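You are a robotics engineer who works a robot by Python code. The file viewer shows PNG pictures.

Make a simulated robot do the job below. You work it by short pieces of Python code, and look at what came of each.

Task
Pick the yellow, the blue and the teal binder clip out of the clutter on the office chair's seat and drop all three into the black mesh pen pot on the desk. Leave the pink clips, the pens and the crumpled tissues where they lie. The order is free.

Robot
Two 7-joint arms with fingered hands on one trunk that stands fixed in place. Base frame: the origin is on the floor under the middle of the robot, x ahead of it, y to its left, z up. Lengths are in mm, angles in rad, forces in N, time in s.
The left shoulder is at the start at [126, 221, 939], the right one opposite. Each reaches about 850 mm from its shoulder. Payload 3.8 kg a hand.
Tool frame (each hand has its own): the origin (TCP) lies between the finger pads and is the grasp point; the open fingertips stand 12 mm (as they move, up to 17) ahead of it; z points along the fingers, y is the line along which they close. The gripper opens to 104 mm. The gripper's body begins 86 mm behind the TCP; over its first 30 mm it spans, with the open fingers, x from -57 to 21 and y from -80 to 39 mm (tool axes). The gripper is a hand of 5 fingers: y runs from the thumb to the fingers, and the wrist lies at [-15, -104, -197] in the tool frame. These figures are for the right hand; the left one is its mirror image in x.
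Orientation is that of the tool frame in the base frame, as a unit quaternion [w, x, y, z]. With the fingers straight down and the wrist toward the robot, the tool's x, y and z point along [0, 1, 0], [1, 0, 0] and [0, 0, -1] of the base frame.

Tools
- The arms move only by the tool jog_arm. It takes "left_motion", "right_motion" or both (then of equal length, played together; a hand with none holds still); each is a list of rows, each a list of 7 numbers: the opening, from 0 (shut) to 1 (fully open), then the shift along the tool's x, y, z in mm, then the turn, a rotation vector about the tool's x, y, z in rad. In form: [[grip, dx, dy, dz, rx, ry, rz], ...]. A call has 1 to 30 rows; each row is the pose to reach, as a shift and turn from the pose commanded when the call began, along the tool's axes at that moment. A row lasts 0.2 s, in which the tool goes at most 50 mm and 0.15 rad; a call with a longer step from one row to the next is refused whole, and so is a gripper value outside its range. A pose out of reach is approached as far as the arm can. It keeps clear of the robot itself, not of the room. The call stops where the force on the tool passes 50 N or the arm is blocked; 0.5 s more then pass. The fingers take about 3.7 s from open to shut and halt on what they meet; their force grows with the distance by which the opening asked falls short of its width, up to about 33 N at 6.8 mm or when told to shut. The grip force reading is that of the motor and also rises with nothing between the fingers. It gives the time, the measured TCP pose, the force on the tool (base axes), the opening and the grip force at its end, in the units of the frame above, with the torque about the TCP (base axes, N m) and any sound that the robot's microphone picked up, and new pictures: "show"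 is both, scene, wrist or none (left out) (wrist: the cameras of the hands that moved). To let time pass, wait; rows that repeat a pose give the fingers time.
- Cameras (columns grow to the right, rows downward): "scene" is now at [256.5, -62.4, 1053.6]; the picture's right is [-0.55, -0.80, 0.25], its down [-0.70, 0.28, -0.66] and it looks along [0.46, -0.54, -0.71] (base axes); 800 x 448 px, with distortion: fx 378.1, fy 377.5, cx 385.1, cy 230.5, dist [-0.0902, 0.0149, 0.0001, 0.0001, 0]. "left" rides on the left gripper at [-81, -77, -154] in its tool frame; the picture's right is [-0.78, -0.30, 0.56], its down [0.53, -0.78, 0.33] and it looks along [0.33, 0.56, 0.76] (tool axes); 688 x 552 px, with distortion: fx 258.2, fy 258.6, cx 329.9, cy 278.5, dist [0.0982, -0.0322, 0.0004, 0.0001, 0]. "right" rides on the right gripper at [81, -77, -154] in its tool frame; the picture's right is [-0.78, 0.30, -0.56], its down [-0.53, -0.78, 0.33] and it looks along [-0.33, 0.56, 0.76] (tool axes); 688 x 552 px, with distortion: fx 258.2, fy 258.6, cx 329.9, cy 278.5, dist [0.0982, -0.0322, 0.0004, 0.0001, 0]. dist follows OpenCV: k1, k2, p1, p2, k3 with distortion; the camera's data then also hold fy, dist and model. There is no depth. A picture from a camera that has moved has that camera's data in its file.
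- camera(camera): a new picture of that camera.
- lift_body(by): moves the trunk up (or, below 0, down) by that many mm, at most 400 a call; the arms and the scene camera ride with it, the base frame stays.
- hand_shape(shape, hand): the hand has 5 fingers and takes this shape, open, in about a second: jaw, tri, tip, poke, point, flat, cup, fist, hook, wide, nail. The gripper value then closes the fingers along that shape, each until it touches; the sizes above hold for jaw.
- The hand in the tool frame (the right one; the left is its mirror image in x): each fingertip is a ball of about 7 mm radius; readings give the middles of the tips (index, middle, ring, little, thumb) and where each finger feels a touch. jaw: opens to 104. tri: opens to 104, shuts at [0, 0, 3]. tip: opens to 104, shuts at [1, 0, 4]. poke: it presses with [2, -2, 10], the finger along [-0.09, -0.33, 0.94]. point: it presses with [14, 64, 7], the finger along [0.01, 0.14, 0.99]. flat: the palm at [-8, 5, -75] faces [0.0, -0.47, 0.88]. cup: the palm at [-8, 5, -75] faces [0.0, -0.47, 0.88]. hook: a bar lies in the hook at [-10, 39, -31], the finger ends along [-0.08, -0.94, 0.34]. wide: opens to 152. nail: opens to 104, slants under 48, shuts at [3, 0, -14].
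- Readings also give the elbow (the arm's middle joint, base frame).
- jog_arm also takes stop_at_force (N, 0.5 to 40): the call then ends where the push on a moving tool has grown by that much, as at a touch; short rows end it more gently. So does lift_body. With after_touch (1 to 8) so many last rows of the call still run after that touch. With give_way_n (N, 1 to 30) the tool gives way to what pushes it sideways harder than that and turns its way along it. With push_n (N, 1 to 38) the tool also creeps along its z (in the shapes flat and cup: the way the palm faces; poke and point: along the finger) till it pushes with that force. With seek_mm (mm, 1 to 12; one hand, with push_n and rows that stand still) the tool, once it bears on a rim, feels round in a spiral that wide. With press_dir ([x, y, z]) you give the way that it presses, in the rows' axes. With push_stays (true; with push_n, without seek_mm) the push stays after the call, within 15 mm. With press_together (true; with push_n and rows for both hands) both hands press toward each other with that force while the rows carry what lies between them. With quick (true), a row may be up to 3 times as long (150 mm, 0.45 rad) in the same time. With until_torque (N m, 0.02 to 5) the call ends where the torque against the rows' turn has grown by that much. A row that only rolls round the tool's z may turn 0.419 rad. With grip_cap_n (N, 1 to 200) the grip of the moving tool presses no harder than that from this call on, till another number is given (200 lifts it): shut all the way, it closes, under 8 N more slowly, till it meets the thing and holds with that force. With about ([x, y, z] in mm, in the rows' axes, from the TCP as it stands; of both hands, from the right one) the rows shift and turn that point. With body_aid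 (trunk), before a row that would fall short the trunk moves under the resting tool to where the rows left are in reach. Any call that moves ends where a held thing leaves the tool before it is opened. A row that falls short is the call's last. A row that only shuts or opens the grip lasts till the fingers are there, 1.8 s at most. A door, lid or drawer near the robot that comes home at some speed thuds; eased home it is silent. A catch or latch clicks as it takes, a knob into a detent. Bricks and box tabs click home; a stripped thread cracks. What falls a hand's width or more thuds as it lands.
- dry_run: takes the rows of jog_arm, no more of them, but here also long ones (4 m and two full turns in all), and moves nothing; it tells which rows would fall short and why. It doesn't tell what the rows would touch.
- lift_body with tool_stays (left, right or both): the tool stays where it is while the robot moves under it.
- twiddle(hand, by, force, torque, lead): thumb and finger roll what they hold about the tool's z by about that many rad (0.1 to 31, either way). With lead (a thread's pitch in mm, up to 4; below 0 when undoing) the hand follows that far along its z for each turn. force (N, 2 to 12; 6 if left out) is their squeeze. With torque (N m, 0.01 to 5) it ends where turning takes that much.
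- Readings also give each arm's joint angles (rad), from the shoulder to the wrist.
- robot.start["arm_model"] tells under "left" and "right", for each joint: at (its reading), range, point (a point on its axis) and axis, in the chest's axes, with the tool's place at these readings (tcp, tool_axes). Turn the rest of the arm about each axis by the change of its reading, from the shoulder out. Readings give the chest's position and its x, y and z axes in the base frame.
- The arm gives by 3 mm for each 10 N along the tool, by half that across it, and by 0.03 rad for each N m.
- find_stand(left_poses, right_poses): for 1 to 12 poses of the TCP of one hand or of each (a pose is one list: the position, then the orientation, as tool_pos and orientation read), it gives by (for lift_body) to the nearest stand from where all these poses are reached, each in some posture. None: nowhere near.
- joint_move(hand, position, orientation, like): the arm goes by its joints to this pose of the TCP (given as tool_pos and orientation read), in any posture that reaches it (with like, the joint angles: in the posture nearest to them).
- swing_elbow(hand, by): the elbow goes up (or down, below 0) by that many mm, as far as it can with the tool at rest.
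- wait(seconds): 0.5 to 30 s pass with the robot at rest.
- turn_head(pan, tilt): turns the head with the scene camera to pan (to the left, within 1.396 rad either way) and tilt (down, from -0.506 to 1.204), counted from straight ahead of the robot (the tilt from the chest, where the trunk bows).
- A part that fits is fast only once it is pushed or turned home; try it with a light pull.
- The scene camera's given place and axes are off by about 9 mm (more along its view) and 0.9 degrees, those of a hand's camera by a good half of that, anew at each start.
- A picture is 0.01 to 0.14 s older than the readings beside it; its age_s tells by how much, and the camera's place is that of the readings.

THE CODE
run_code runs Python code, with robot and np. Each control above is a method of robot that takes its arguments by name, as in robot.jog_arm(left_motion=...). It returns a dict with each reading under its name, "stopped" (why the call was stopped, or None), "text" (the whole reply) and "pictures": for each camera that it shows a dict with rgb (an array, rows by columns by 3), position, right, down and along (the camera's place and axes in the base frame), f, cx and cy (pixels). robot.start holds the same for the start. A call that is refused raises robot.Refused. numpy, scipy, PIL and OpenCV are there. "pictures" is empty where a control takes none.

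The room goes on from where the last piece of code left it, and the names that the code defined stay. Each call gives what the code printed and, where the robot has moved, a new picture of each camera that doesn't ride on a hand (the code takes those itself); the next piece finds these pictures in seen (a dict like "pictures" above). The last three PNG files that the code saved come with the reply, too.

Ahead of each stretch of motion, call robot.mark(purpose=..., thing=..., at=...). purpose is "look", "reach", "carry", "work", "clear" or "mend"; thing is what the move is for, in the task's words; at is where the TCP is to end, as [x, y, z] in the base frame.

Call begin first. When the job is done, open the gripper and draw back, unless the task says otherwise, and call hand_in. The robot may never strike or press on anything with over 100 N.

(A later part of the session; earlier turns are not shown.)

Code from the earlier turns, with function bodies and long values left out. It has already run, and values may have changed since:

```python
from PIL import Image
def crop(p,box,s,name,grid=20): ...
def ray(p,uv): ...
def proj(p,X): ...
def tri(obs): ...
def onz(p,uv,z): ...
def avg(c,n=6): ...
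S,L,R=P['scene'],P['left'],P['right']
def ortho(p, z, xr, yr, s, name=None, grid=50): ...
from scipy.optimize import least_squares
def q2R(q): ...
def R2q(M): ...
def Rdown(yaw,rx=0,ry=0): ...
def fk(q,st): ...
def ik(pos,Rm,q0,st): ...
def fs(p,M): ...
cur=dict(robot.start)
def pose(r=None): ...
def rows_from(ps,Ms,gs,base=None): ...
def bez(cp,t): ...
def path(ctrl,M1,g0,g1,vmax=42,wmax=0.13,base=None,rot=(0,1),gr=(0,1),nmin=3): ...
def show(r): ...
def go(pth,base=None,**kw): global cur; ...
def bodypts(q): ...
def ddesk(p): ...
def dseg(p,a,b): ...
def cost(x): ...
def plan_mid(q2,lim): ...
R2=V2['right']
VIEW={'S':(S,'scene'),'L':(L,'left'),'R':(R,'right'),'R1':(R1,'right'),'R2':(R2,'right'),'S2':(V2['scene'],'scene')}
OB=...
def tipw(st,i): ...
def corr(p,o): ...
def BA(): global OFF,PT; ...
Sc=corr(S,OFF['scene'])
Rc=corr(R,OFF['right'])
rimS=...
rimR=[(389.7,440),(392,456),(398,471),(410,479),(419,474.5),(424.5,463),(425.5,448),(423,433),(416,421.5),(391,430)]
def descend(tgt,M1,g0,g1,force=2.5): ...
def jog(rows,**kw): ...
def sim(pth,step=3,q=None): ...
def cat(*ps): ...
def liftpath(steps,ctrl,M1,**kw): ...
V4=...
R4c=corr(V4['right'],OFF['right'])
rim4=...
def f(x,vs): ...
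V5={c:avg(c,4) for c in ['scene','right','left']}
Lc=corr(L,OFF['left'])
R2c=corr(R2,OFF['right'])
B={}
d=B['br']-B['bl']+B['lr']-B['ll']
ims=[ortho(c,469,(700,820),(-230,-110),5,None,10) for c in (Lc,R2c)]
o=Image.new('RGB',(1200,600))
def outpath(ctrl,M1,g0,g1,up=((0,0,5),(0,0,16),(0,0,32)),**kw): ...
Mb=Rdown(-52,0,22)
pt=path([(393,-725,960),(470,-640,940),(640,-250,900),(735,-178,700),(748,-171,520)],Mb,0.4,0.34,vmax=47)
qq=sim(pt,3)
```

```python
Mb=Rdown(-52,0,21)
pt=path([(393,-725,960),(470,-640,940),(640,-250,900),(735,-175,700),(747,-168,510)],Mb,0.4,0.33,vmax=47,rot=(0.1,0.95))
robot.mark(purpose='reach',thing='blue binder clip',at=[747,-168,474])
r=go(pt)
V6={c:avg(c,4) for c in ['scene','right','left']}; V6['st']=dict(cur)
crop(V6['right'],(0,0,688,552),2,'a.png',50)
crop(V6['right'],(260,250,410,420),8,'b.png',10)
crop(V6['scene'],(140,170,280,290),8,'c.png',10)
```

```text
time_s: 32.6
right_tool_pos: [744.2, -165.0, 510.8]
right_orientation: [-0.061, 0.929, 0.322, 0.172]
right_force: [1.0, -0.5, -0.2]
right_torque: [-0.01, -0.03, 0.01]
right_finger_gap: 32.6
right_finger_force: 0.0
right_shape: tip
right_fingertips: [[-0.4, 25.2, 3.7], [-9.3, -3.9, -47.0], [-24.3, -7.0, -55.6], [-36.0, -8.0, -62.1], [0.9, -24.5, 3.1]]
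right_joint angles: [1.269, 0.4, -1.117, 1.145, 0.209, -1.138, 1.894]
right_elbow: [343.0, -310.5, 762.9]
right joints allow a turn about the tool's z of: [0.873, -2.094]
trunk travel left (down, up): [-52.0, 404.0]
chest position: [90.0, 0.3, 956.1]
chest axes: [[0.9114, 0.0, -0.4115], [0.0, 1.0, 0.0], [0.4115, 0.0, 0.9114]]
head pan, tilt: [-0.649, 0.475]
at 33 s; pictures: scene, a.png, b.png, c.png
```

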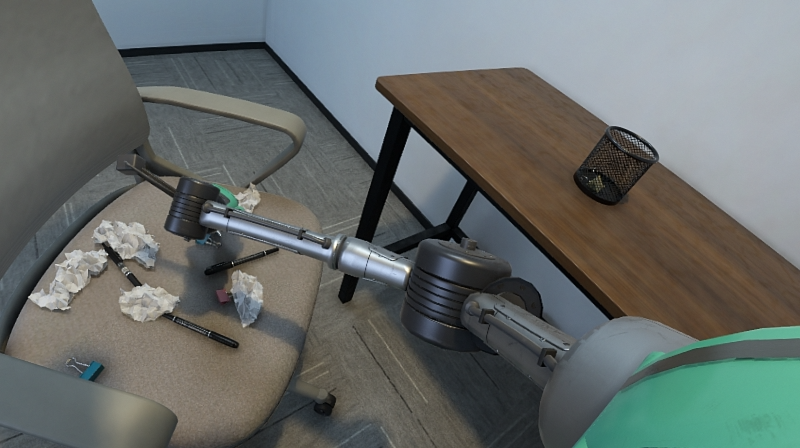

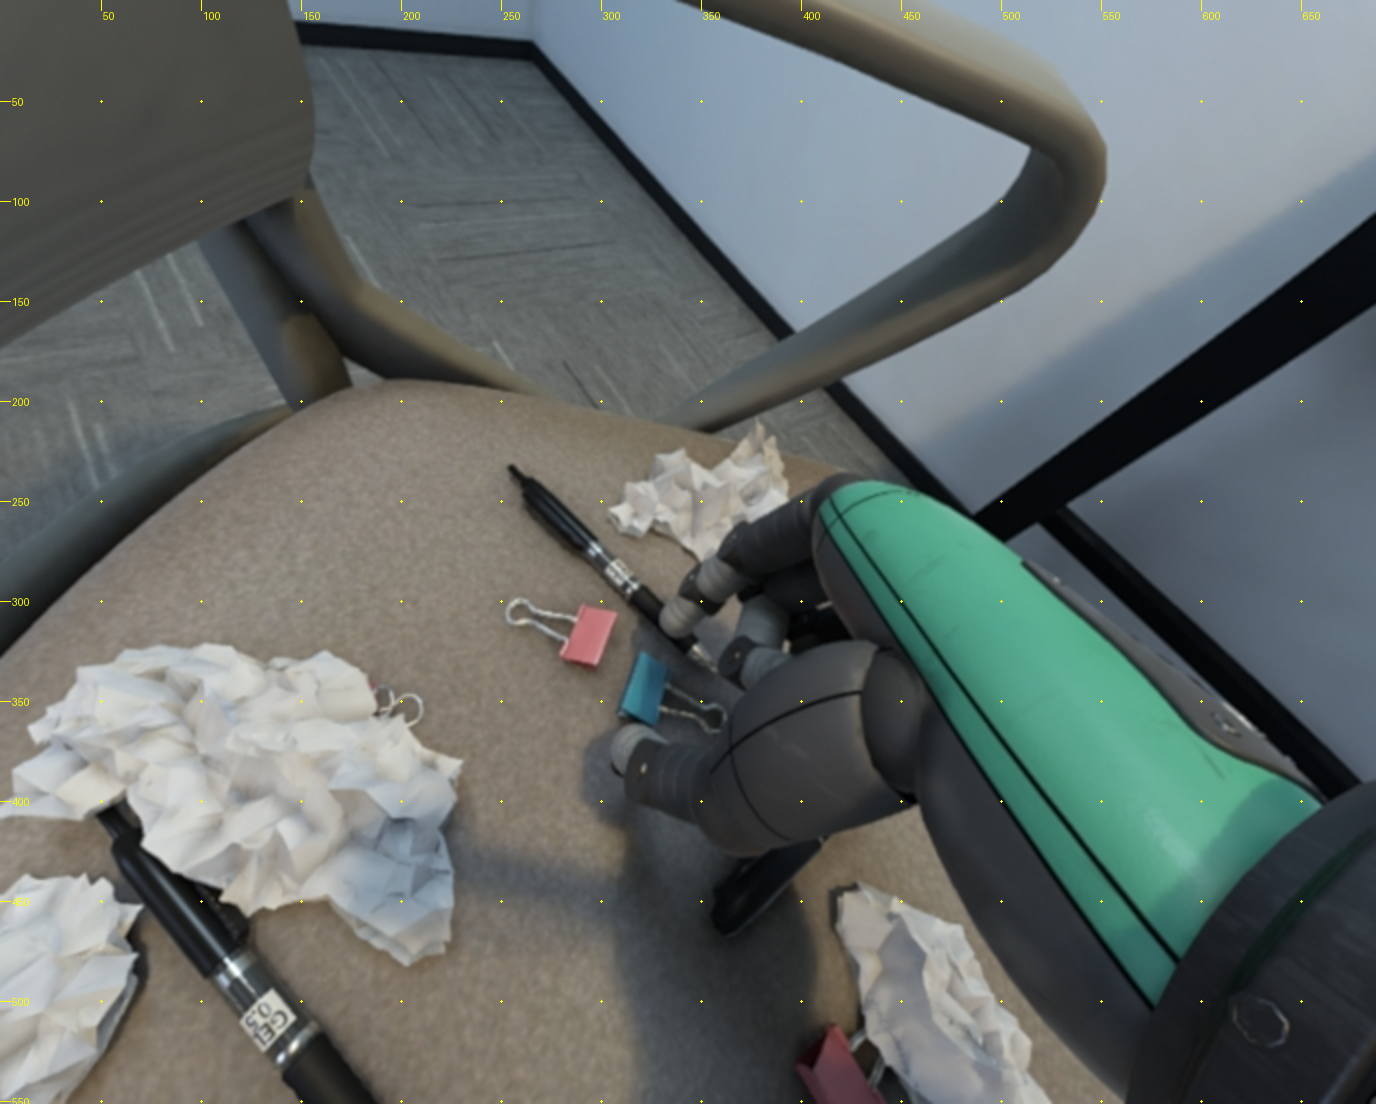

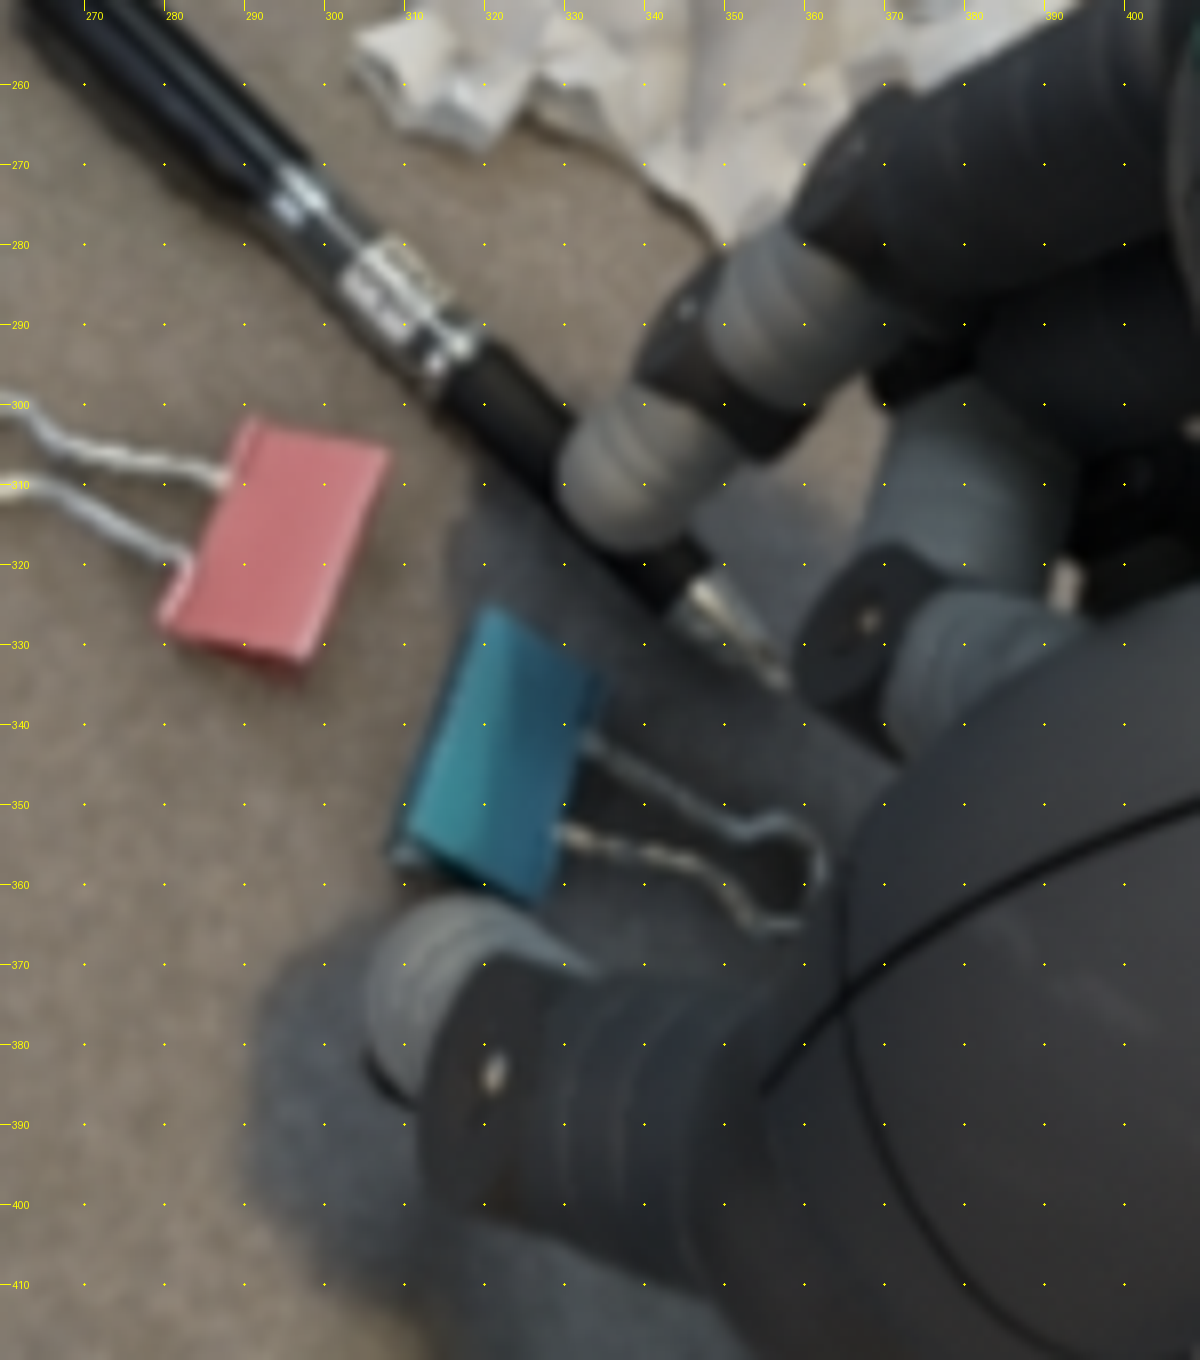

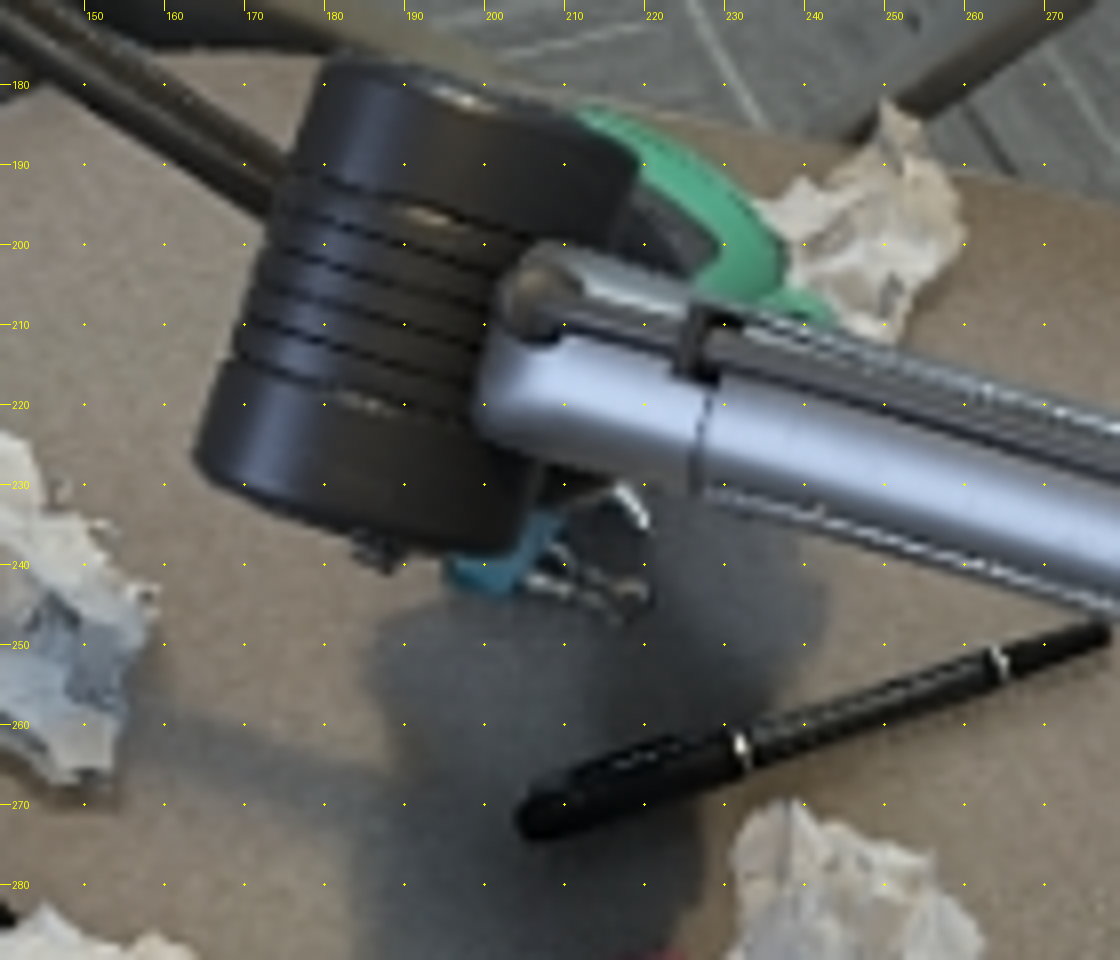

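```python
R6=V6['right'];VIEW['R6']=(R6,'right')
for k,(s,l,r2,r6) in dict(bl=((194.7,239),(456,270),(260.3,290.8),(310.3,353)),br=((202.7,230),(460,262.3),(273.3,291.5),(321,324.8)),lr=((210,235),(465.5,264),(272.3,301),(336,334.3)),ll=((202,244.8),(461.3,272.8),(259.3,300),(327,362.5))).items():
    OB['b_'+k]=dict(S=s,L=l,R2=r2,R6=r6)
    print(k,proj(corr(R6,OFF['right']),B[k]).round(1),r6)
OB['penA_end']['R6']=(254.5,232.5);OB['penA_tip']['R6']=(358.5,336);OB['corner']['R6']=(266,20);OB['penDring']['R6']=(148,521)
BA()
R6c=corr(R6,OFF['right'])
print([onz(R6c,OB['b_'+k]['R6'],PT['b_'+k][2]) for k in ('bl','br','lr','ll')])
ortho(R6c,469,(700,820),(-230,-110),9,'a.png',10)
```

```text
bl [[312.6 352.8]] (310.3, 353)
br [[323.7 323.8]] (321, 324.8)
lr [[334.8 331.4]] (336, 334.3)
ll [[326.  362.3]] (327, 362.5)
penCring1 [604.8 -80.  472.3] [0.8 0.2 1.  0.1 0.4]
penCring2 [ 556.1 -118.5  472.8] [0.3 0.2 0.2 0.6 0.7 0.7]
penCend [ 517.9 -149.   471.7] [0.8 0.2 0.3 0.4 0.1]
penDring [718.3 -38.1 470.7] [0.8 0.7 0.7 0.6 0.7 0.4]
penA_end [ 876.4 -171.7  467.1] [0.4 0.2 0.8 0.9 0.2 0.2 0.5]
penA_tip [ 738.9 -203.6  466. ] [0.3 0.7 0.6 1.  0.2]
penB_1 [ 670.5 -149.5  467.5] [0.6 0.6 0.3 0.9 0.7 0.8]
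penB_2 [ 669.  -287.2  470. ] [0.3 0.2 0.2 0.1]
y_lipnear [619.5 -97.8 464.7] [0.4 0.6 0.2 0.5 0.3 0.4]
y_lipfar [651.1 -95.4 465.5] [0.1 0.4 0.8 0.9 0.4]
y_topfar [ 652.2 -112.8  478.4] [0.4 0.9 0.9 0.3 0.3]
y_topnear [ 620.3 -114.1  478.6] [0.2 0.3 0.6 0.7]
y_botnear [ 619.2 -117.4  467.6] [0.2 0.5 0.3]
blue [ 749.3 -171.2  467.8] [0.2 0.1 0.5 0.2]
pink1 [ 780.6 -162.1  466.2] [0.1 0.1 0.1 0.1]
pink2 [ 613.3 -160.4  468.9] [0.2 0.2 0.  0.1]
teal [571.6  44.7 466.8] [0.3 0.3 0.3]
corner [ 2486.4 -1035.5    35.9] [1.2 0.7 1.6 0.8 0.9 0.6]
t_lipR [588.3  37.1 473. ] [0.9 0.4 0.8]
b_bl [ 747.4 -156.7  471.4] [0.4 0.4 0.3 0.2]
b_br [ 762.8 -176.8  472.2] [0.1 0.8 0.9 0.3]
b_lr [ 750.5 -186.7  465.1] [0.6 0.5 0.7 0.3]
b_ll [ 734.7 -166.4  464.5] [0.3 0.6 0.7 0.3]
R1 [-0.7 -1.9]
R1 [-1.7 -1.8]
S2 [ 1.1 -1. ]
S2 [ 0.8 -1.7]
{'scene': [6.3, -3.7, 6.2, -8.5, 6.1, 6.3], 'left': [2.1, -1.6, -1.4, 2.9, 2.9, -4.6], 'right': [-2.1, -3.6, 11.1, -1.5, 1.7, -3.0]}
[array([ 747.4, -156.6,  471.4]), array([ 762.7, -176.5,  472.2]), array([ 750.4, -186.5,  465.1]), array([ 734.7, -166.6,  464.5])]
at 33 s; pictures: a.png
```

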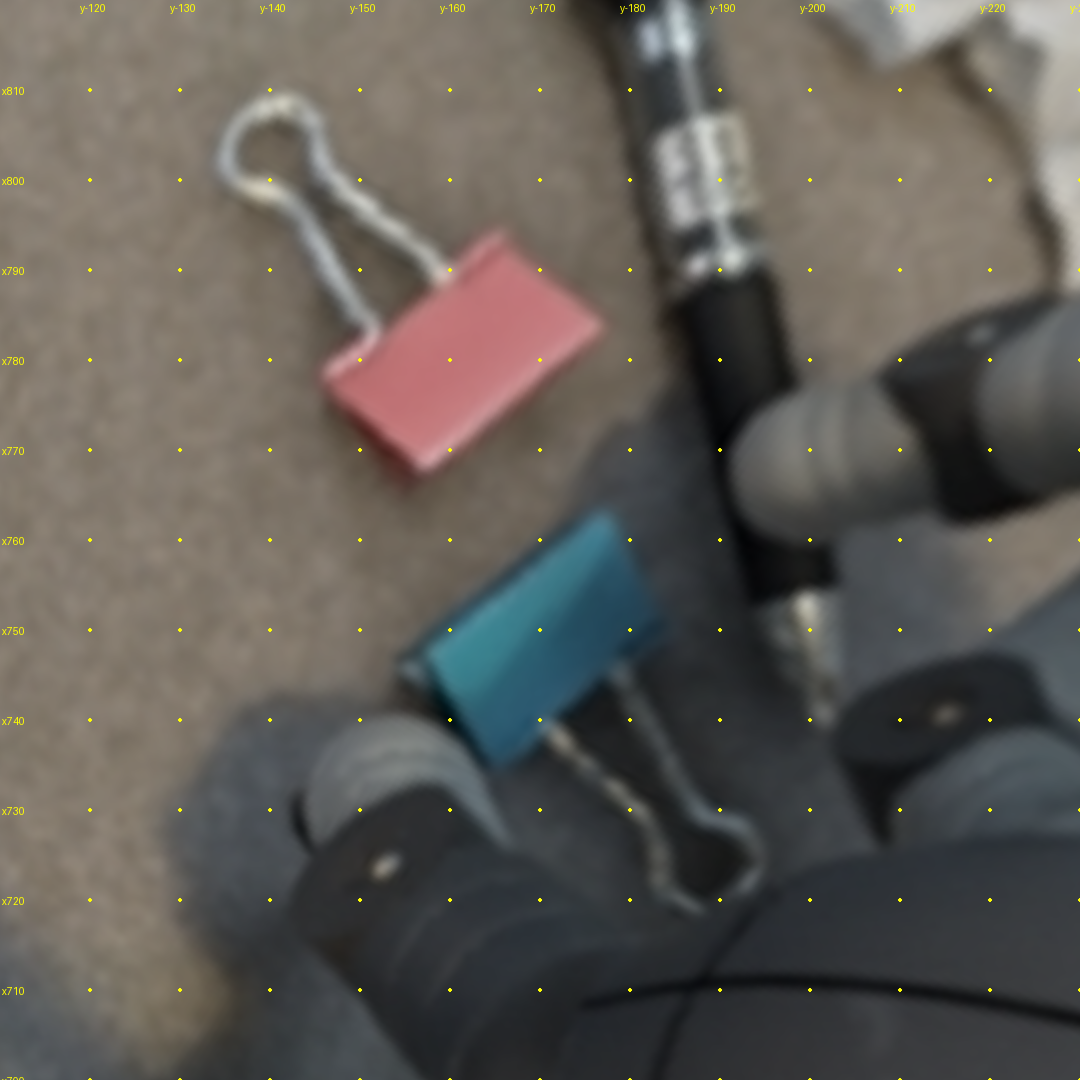

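```python
robot.mark(purpose='reach',thing='blue binder clip',at=[749,-165.5,472])
r=descend([748.6,-165.6,471],Mb,0.33,0.33)
A=avg('right',4);crop(A,(260,250,410,420),8,'a.png',10);Ac=corr(A,OFF['right'])
print(proj(Ac,[PT['b_'+k] for k in ('bl','br','lr','ll')]),tipw(cur,0),tipw(cur,4))
ortho(Ac,470,(700,820),(-230,-110),9,'b.png',10)
```

```text
time_s: 35.2
right_tool_pos: [751.2, -166.7, 477.6]
right_orientation: [-0.057, 0.93, 0.319, 0.174]
right_force: [-0.4, 0.3, -0.6]
right_torque: [-0.01, 0.02, 0.02]
right_finger_gap: 32.5
right_finger_force: 0.1
right_shape: tip
right_fingertips: [[-0.4, 25.2, 3.7], [-9.3, -3.9, -47.0], [-24.3, -7.0, -55.6], [-36.0, -8.0, -62.1], [1.3, -25.7, 3.7]]
right_joint angles: [1.269, 0.332, -1.152, 0.984, 0.178, -1.038, 1.93]
right_elbow: [347.7, -287.7, 758.6]
right joints allow a turn about the tool's z of: [0.698, -1.92]
trunk travel left (down, up): [-52.0, 405.0]
chest position: [90.2, 0.3, 955.6]
chest axes: [[0.9111, 0.0, -0.4123], [0.0, 1.0, 0.0], [0.4123, 0.0, 0.9111]]
head pan, tilt: [-0.649, 0.475]
stopped in row 10 (right hand): the force on the tool changed by as much as was asked; the commanded pose now lies on the row's line, as far along as the tool got
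[[323.49758067 350.57235564]
 [334.60076365 317.79132735]
 [351.46439061 328.9314521 ]
 [342.27374143 362.10993948]] [ 767.41748775 -186.0349701   474.12983825] [ 737.46379113 -144.84822463  474.48768909]
at 35 s; pictures: scene, a.png, b.png
```

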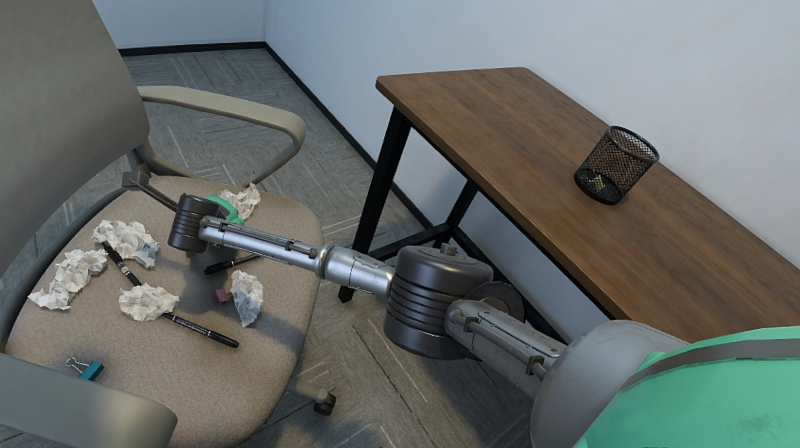

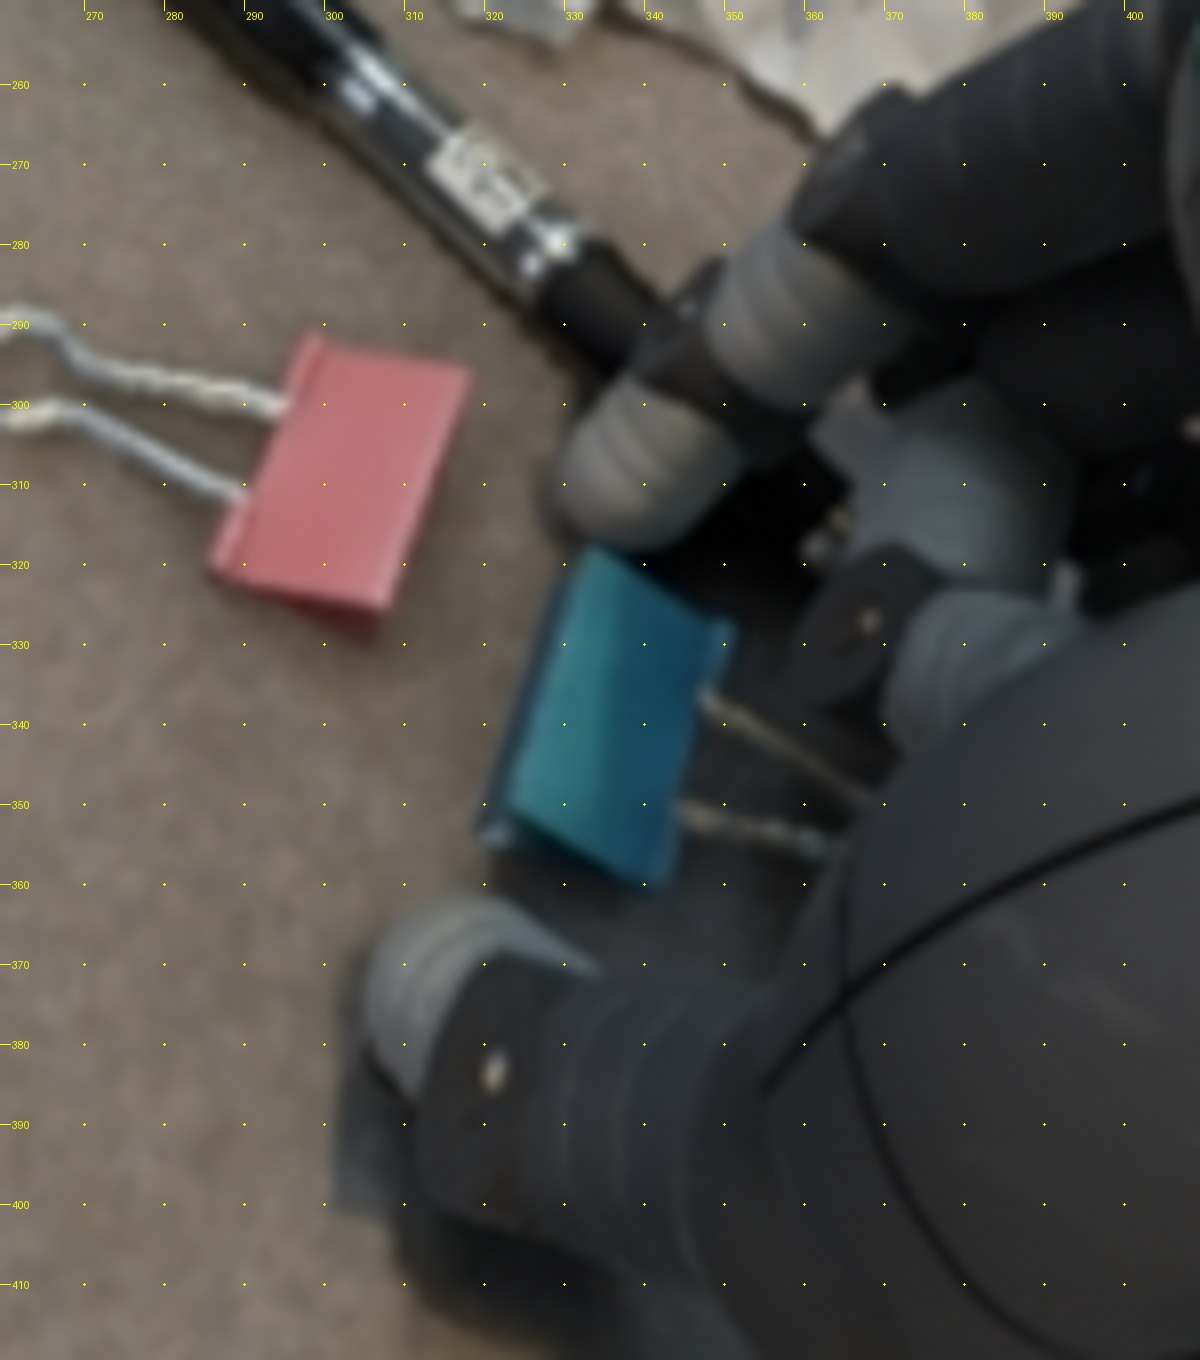

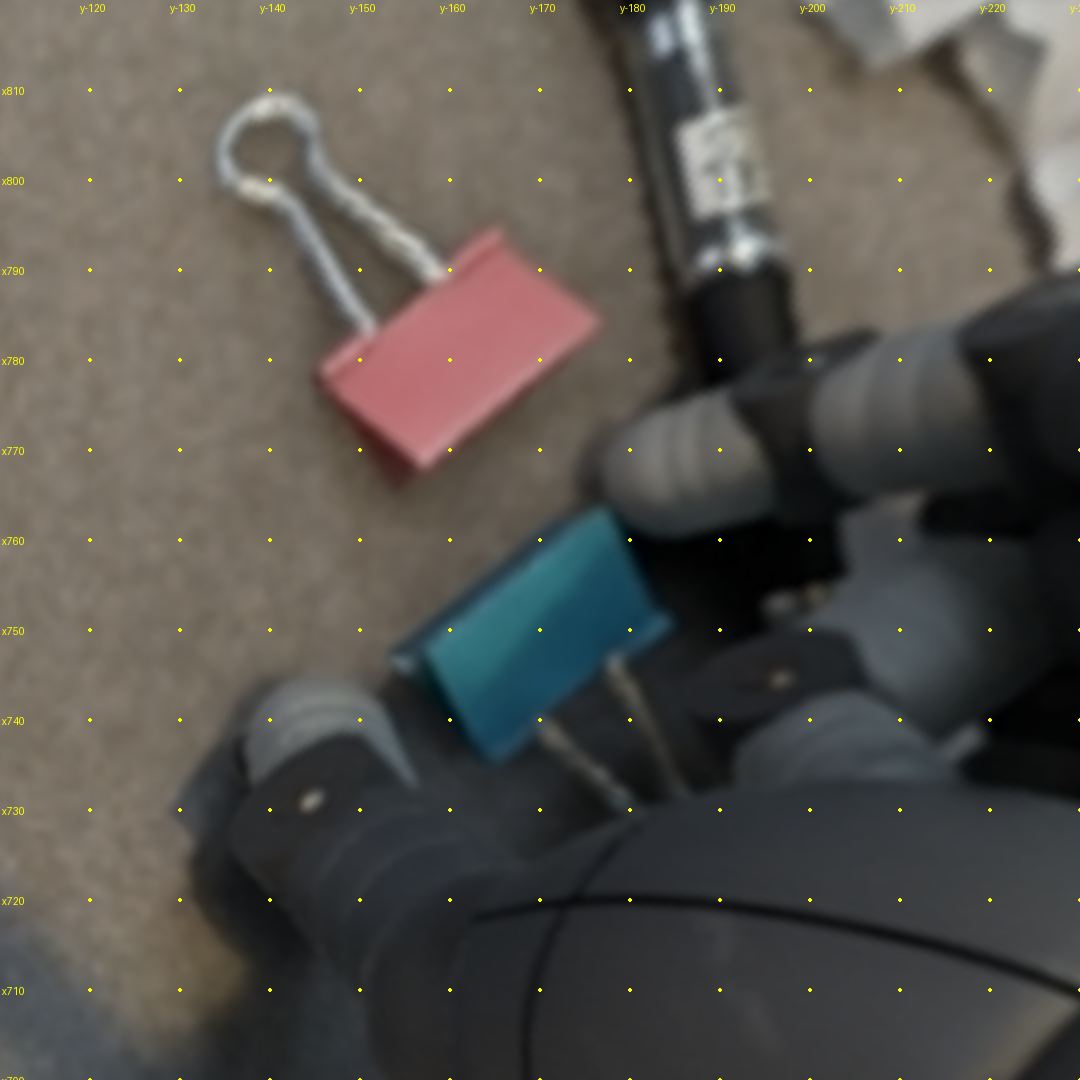

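```python
p0,M0=pose()
ps=[p0+np.array(d) for d in [(-1,0.3,-1),(-2,0.5,-2),(-2,0.5,-3),(-2,0.5,-4),(-2,0.5,-4.8),(-2,0.5,-5.6),(-2,0.5,-6.4),(-2,0.5,-7.2)]]
r=go((ps,[M0]*len(ps),[0.33]*len(ps)),stop_at_force=3.5)
A=avg('right',4);crop(A,(260,250,410,420),8,'a.png',10);Ac=corr(A,OFF['right'])
print(proj(Ac,[PT['b_'+k] for k in ('bl','br','lr','ll')]),tipw(cur,0),tipw(cur,4))
```

```text
time_s: 36.4
right_tool_pos: [749.3, -166.5, 476.7]
right_orientation: [-0.058, 0.93, 0.319, 0.173]
right_force: [0.5, 0.1, 1.2]
right_torque: [-0.05, -0.02, 0.04]
right_finger_gap: 34.4
right_finger_force: 0.1
right_shape: tip
right_fingertips: [[-0.4, 25.2, 3.7], [-9.3, -3.9, -47.0], [-24.3, -7.0, -55.6], [-36.0, -8.0, -62.1], [-0.1, -25.5, 4.1]]
right_touch: [[-5.6, 25.4, 11.5], -, -, -, [-6.5, -26.7, 11.5]]
right_joint angles: [1.265, 0.333, -1.15, 0.991, 0.175, -1.04, 1.934]
right_elbow: [345.8, -289.4, 759.6]
right joints allow a turn about the tool's z of: [0.698, -1.92]
trunk travel left (down, up): [-52.0, 405.0]
chest position: [90.1, 0.3, 955.6]
chest axes: [[0.9111, 0.0, -0.4122], [0.0, 1.0, 0.0], [0.4122, 0.0, 0.9111]]
head pan, tilt: [-0.649, 0.475]
stopped in row 3 (right hand): the force on the tool changed by as much as was asked; the commanded pose now lies on the row's line, as far along as the tool got
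[[322.33739762 348.20700861]
 [333.61905798 315.56300617]
 [350.57192204 326.83867543]
 [341.21426359 359.89391829]] [ 765.51766921 -185.82319867  473.16571102] [ 734.75135096 -145.52406891  472.77353518]
at 36 s; pictures: scene, a.png
```

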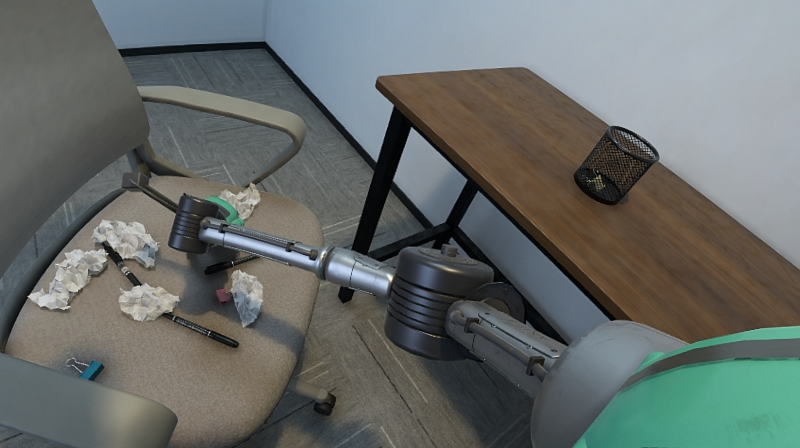

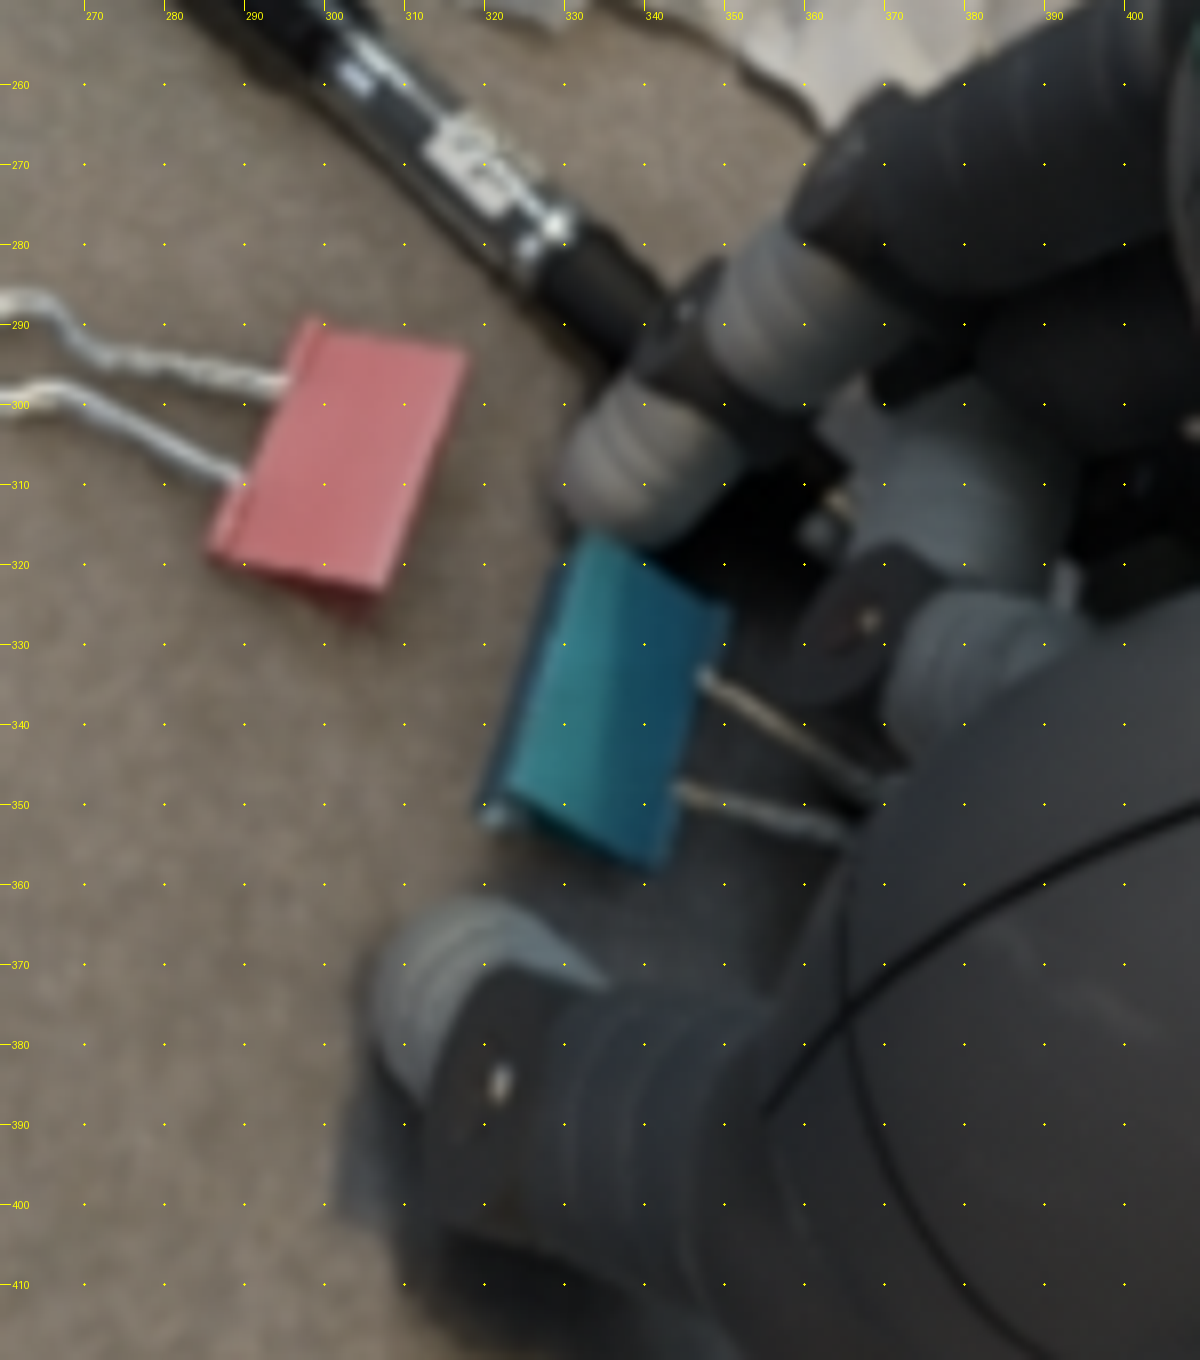

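```python
r=jog([[0.28,0,1.5,0,0,0,0],[0.22,0,2.5,0,0,0,0],[0,0,2.5,0,0,0,0],[0,0,2.5,0,0,0,0]],grip_cap_n=8)
A=avg('right',4);crop(A,(260,250,410,420),8,'a.png',10);Ac=corr(A,OFF['right'])
```

```text
time_s: 37.7
right_tool_pos: [751.0, -168.4, 478.3]
right_orientation: [-0.057, 0.93, 0.319, 0.174]
right_force: [0.5, 0.1, 0.8]
right_mean force: [-0.18, 0.34, 0.17]
right_torque: [0.01, -0.04, 0.02]
right_finger_gap: 23.8
right_finger_force: 8.0
right_shape: tip
right_fingertips: [[-0.2, 16.2, 2.8], [-8.0, -4.1, -56.8], [-25.5, -6.2, -64.3], [-36.8, -7.3, -68.7], [0.1, -20.0, 3.3]]
right_touch: [[-0.4, 10.9, 4.1], -, -, -, [0.3, -13.8, 3.0]]
right_joint angles: [1.265, 0.337, -1.148, 0.991, 0.176, -1.038, 1.93]
right_elbow: [345.2, -294.1, 757.1]
right joints allow a turn about the tool's z of: [0.698, -1.92]
trunk travel left (down, up): [-52.0, 405.0]
chest position: [90.2, 0.3, 955.7]
chest axes: [[0.9111, 0.0, -0.4122], [0.0, 1.0, 0.0], [0.4122, 0.0, 0.9111]]
head pan, tilt: [-0.649, 0.475]
at 38 s; pictures: scene, a.png
```

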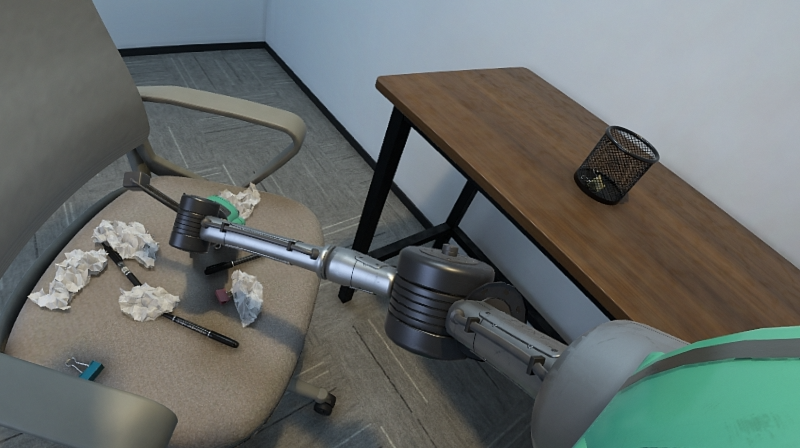

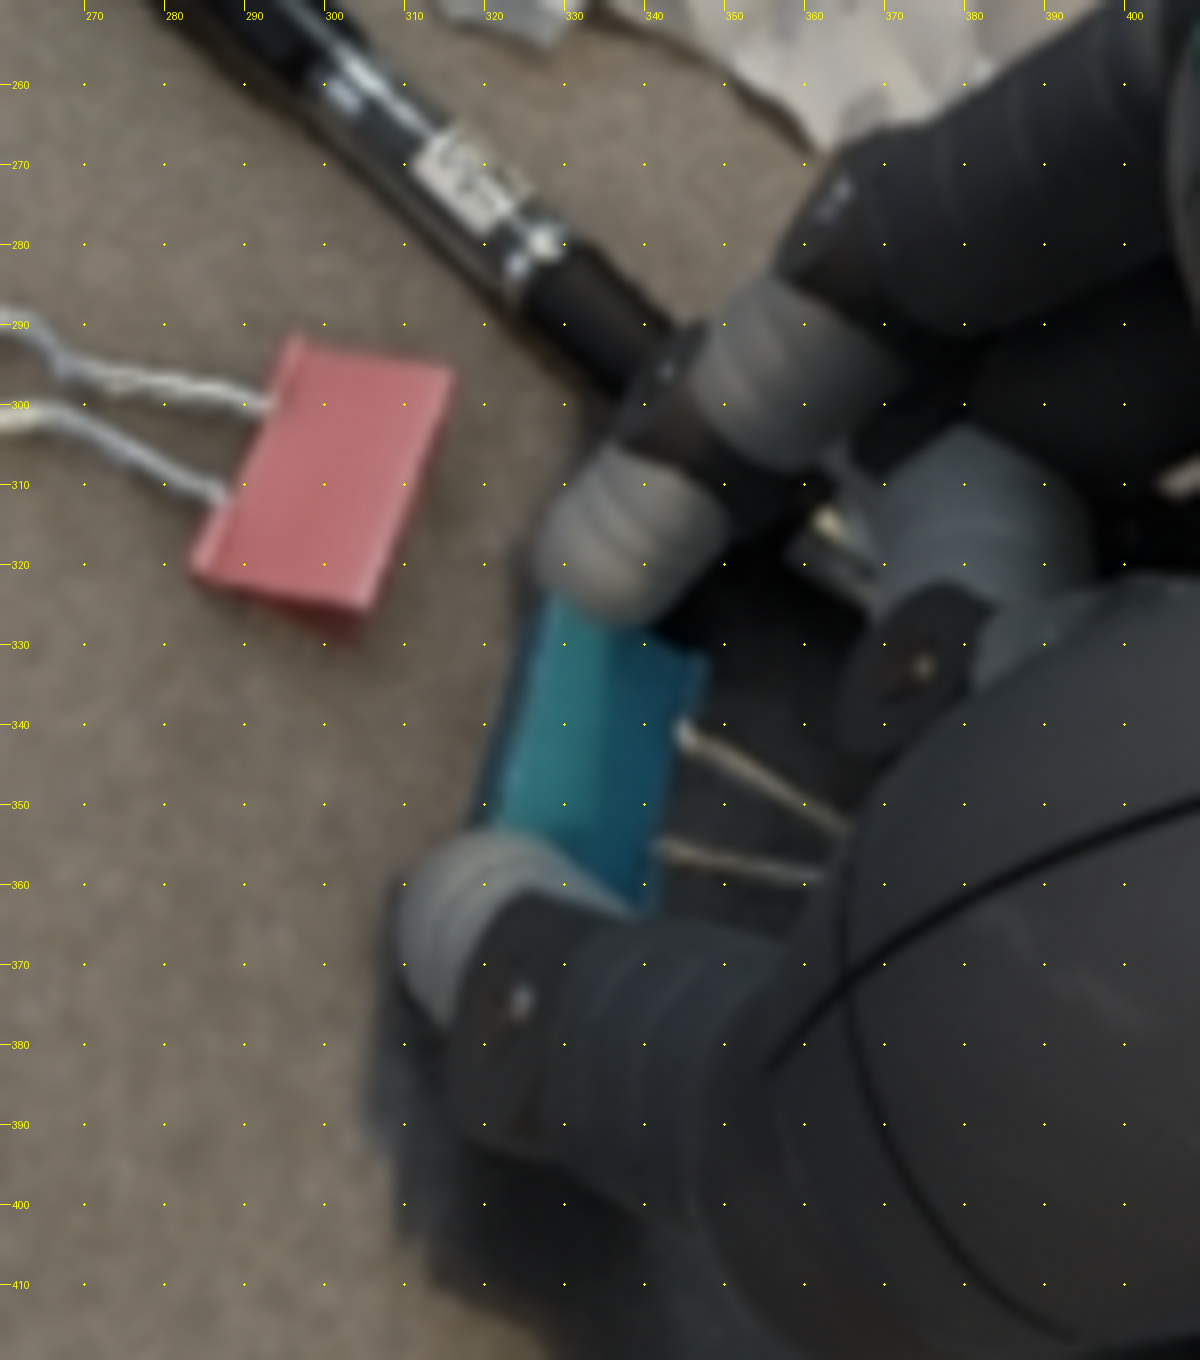

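```python
A0=A
robot.mark(purpose='carry',thing='blue binder clip',at=[395,-722,840])
p0,M0=pose()
ps=[p0+np.array(d) for d in [(0,0,2),(-0.5,0,6),(-1,0,13),(-2,0,21),(-3,0,28)]]
r=go((ps,[M0]*len(ps),[0]*len(ps)))
A1=avg('right',4)
import time; time.sleep(1.5)
A2=avg('right',4)
ims=[crop(a,(295,295,385,395),7,'t.png',10) for a in (A0,A1,A2)]
o=Image.new('RGB',(630*3,700));[o.paste(im,(630*i,0)) for i,im in enumerate(ims)];o.save('t.png')
```

```text
time_s: 39.1
right_tool_pos: [746.5, -167.4, 505.5]
right_orientation: [-0.057, 0.93, 0.319, 0.174]
right_force: [-1.5, 0.1, -0.4]
right_torque: [0.01, -0.03, -0.02]
right_finger_gap: 16.6
right_finger_force: 7.7
right_shape: tip
right_fingertips: [[1.5, 13.2, 3.9], [-7.4, -2.0, -58.9], [-24.7, -3.7, -65.1], [-36.5, -5.3, -70.5], [0.2, -15.6, 2.1]]
right_touch: [[-3.8, 13.5, 11.0], -, -, -, [1.1, -10.1, 4.0]]
right_joint angles: [1.269, 0.389, -1.124, 1.115, 0.194, -1.122, 1.908]
right_elbow: [343.5, -307.0, 761.8]
right joints allow a turn about the tool's z of: [0.873, -2.094]
trunk travel left (down, up): [-52.0, 405.0]
chest position: [90.3, 0.3, 955.6]
chest axes: [[0.911, 0.0, -0.4123], [0.0, 1.0, 0.0], [0.4123, 0.0, 0.911]]
head pan, tilt: [-0.649, 0.475]
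at 39 s; pictures: scene, t.png
```

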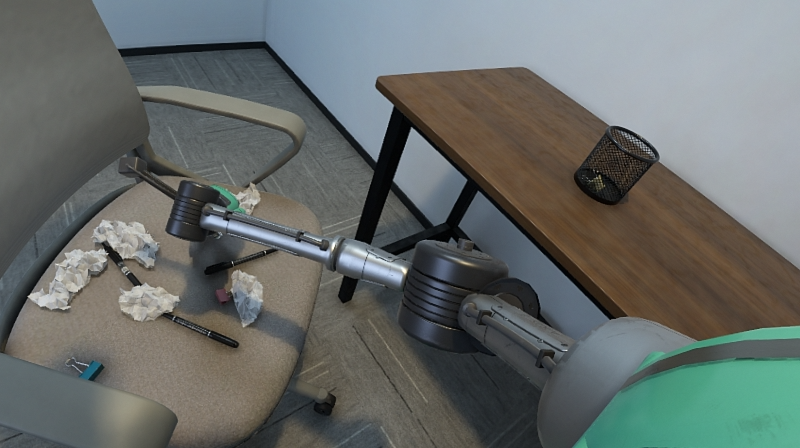

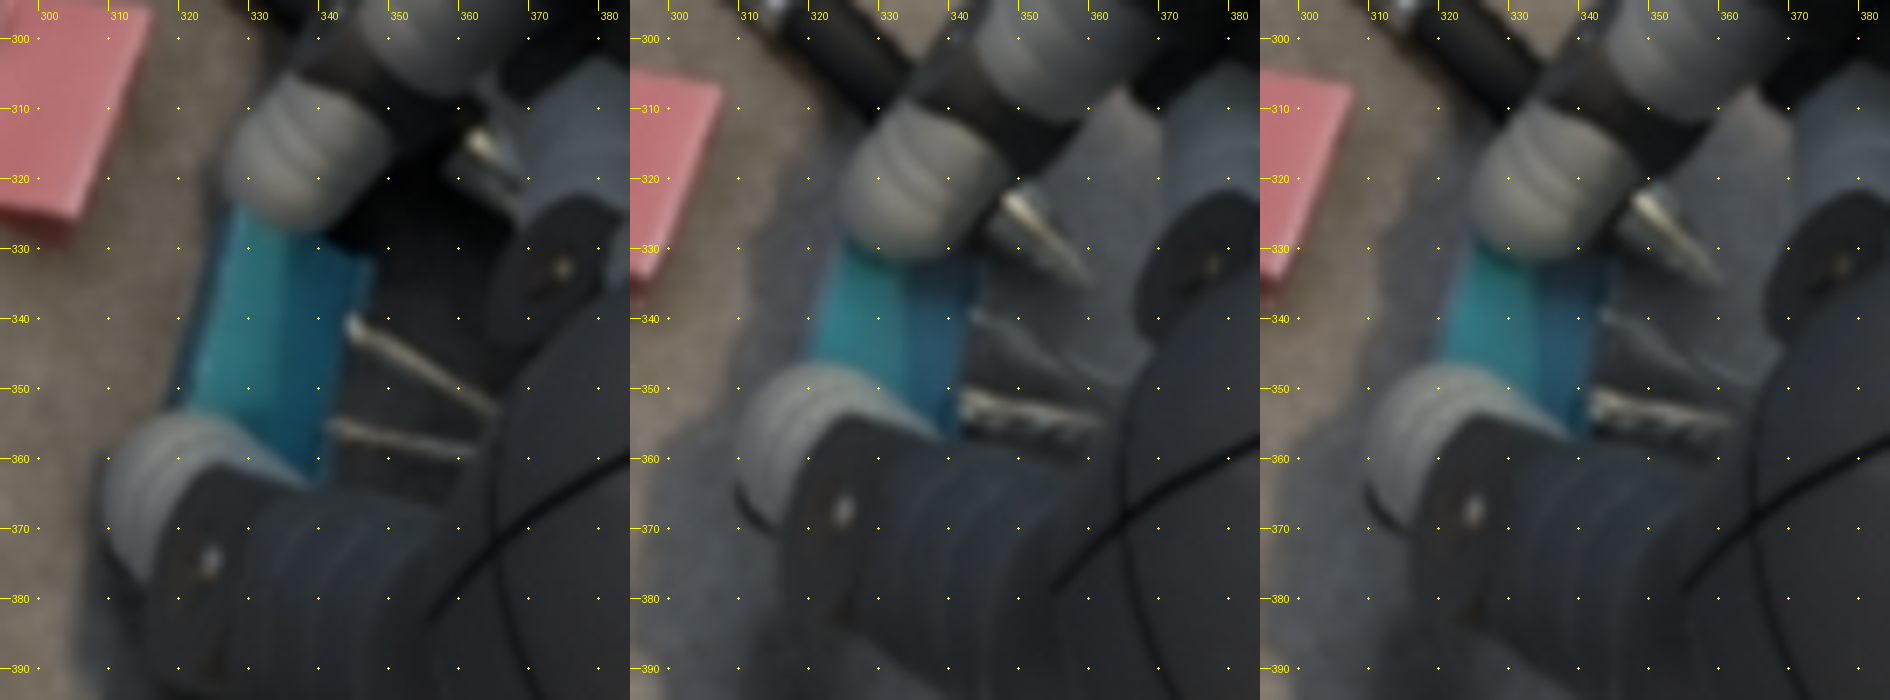

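```python
for pos,yaw,lean in [((725,-142),-25,3),((725,-142),-20,0),((730,-150),-25,5),((735,-155),-30,8),((735,-155),-20,4)]:
    M1=Rdown(yaw,0,lean)
    pt=path([(pos[0]+3,pos[1]-3,507),(pos[0],pos[1],474)],M1,0,0,vmax=12,wmax=0.1)
    print(pos,yaw,lean,robot.dry_run(right_motion=rows_from(*pt))['text'].split('\n')[0]);sim(pt,100)
ortho(corr(V5['left'],OFF['left']),468,(600,860),(-280,-20),4,'a.png',20)
```

```text
(725, -142) -25 3 every row is in reach
0 [ 745. -166.  506.] [ 1.27  0.39 -1.13  1.12  0.2  -1.12  1.89] 0.0 [[344.0, -307.0, 763.0], [614.0, -135.0, 685.0]] desk el/fore/tcp 217 301 356
7 [ 725. -142.  474.] [ 1.33  0.34 -1.26  1.02  0.36 -1.03  1.37] 0.0 [[357.0, -291.0, 772.0], [620.0, -121.0, 670.0]] desk el/fore/tcp 234 316 380
(725, -142) -20 0 every row is in reach
0 [ 745. -166.  506.] [ 1.27  0.39 -1.13  1.12  0.2  -1.12  1.89] 0.0 [[344.0, -307.0, 763.0], [614.0, -136.0, 684.0]] desk el/fore/tcp 217 301 356
8 [ 725. -142.  474.] [ 1.35  0.34 -1.28  1.    0.38 -1.02  1.27] 0.0 [[359.0, -290.0, 775.0], [622.0, -120.0, 671.0]] desk el/fore/tcp 235 317 380
(730, -150) -25 5 every row is in reach
0 [ 745. -166.  506.] [ 1.27  0.39 -1.13  1.12  0.2  -1.12  1.89] 0.0 [[344.0, -307.0, 763.0], [614.0, -136.0, 684.0]] desk el/fore/tcp 216 300 356
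7 [ 730. -150.  474.] [ 1.33  0.36 -1.25  1.02  0.38 -0.99  1.37] 0.0 [[355.0, -298.0, 772.0], [622.0, -135.0, 669.0]] desk el/fore/tcp 227 305 372
(735, -155) -30 8 every row is in reach
0 [ 745. -165.  505.] [ 1.27  0.39 -1.13  1.12  0.2  -1.12  1.88] 0.0 [[344.0, -308.0, 763.0], [614.0, -136.0, 685.0]] desk el/fore/tcp 216 300 357
5 [ 735. -155.  474.] [ 1.32  0.36 -1.22  1.    0.35 -0.98  1.46] 0.0 [[353.0, -298.0, 770.0], [623.0, -140.0, 667.0]] desk el/fore/tcp 227 303 367
(735, -155) -20 4 every row is in reach
0 [ 746. -166.  506.] [ 1.27  0.39 -1.13  1.12  0.2  -1.12  1.89] 0.0 [[344.0, -307.0, 763.0], [614.0, -136.0, 684.0]] desk el/fore/tcp 216 300 356
8 [ 735. -155.  474.] [ 1.35  0.37 -1.26  0.99  0.43 -0.92  1.26] 0.0 [[357.0, -301.0, 776.0], [627.0, -146.0, 670.0]] desk el/fore/tcp 225 298 367
at 39 s; pictures: scene, a.png
```

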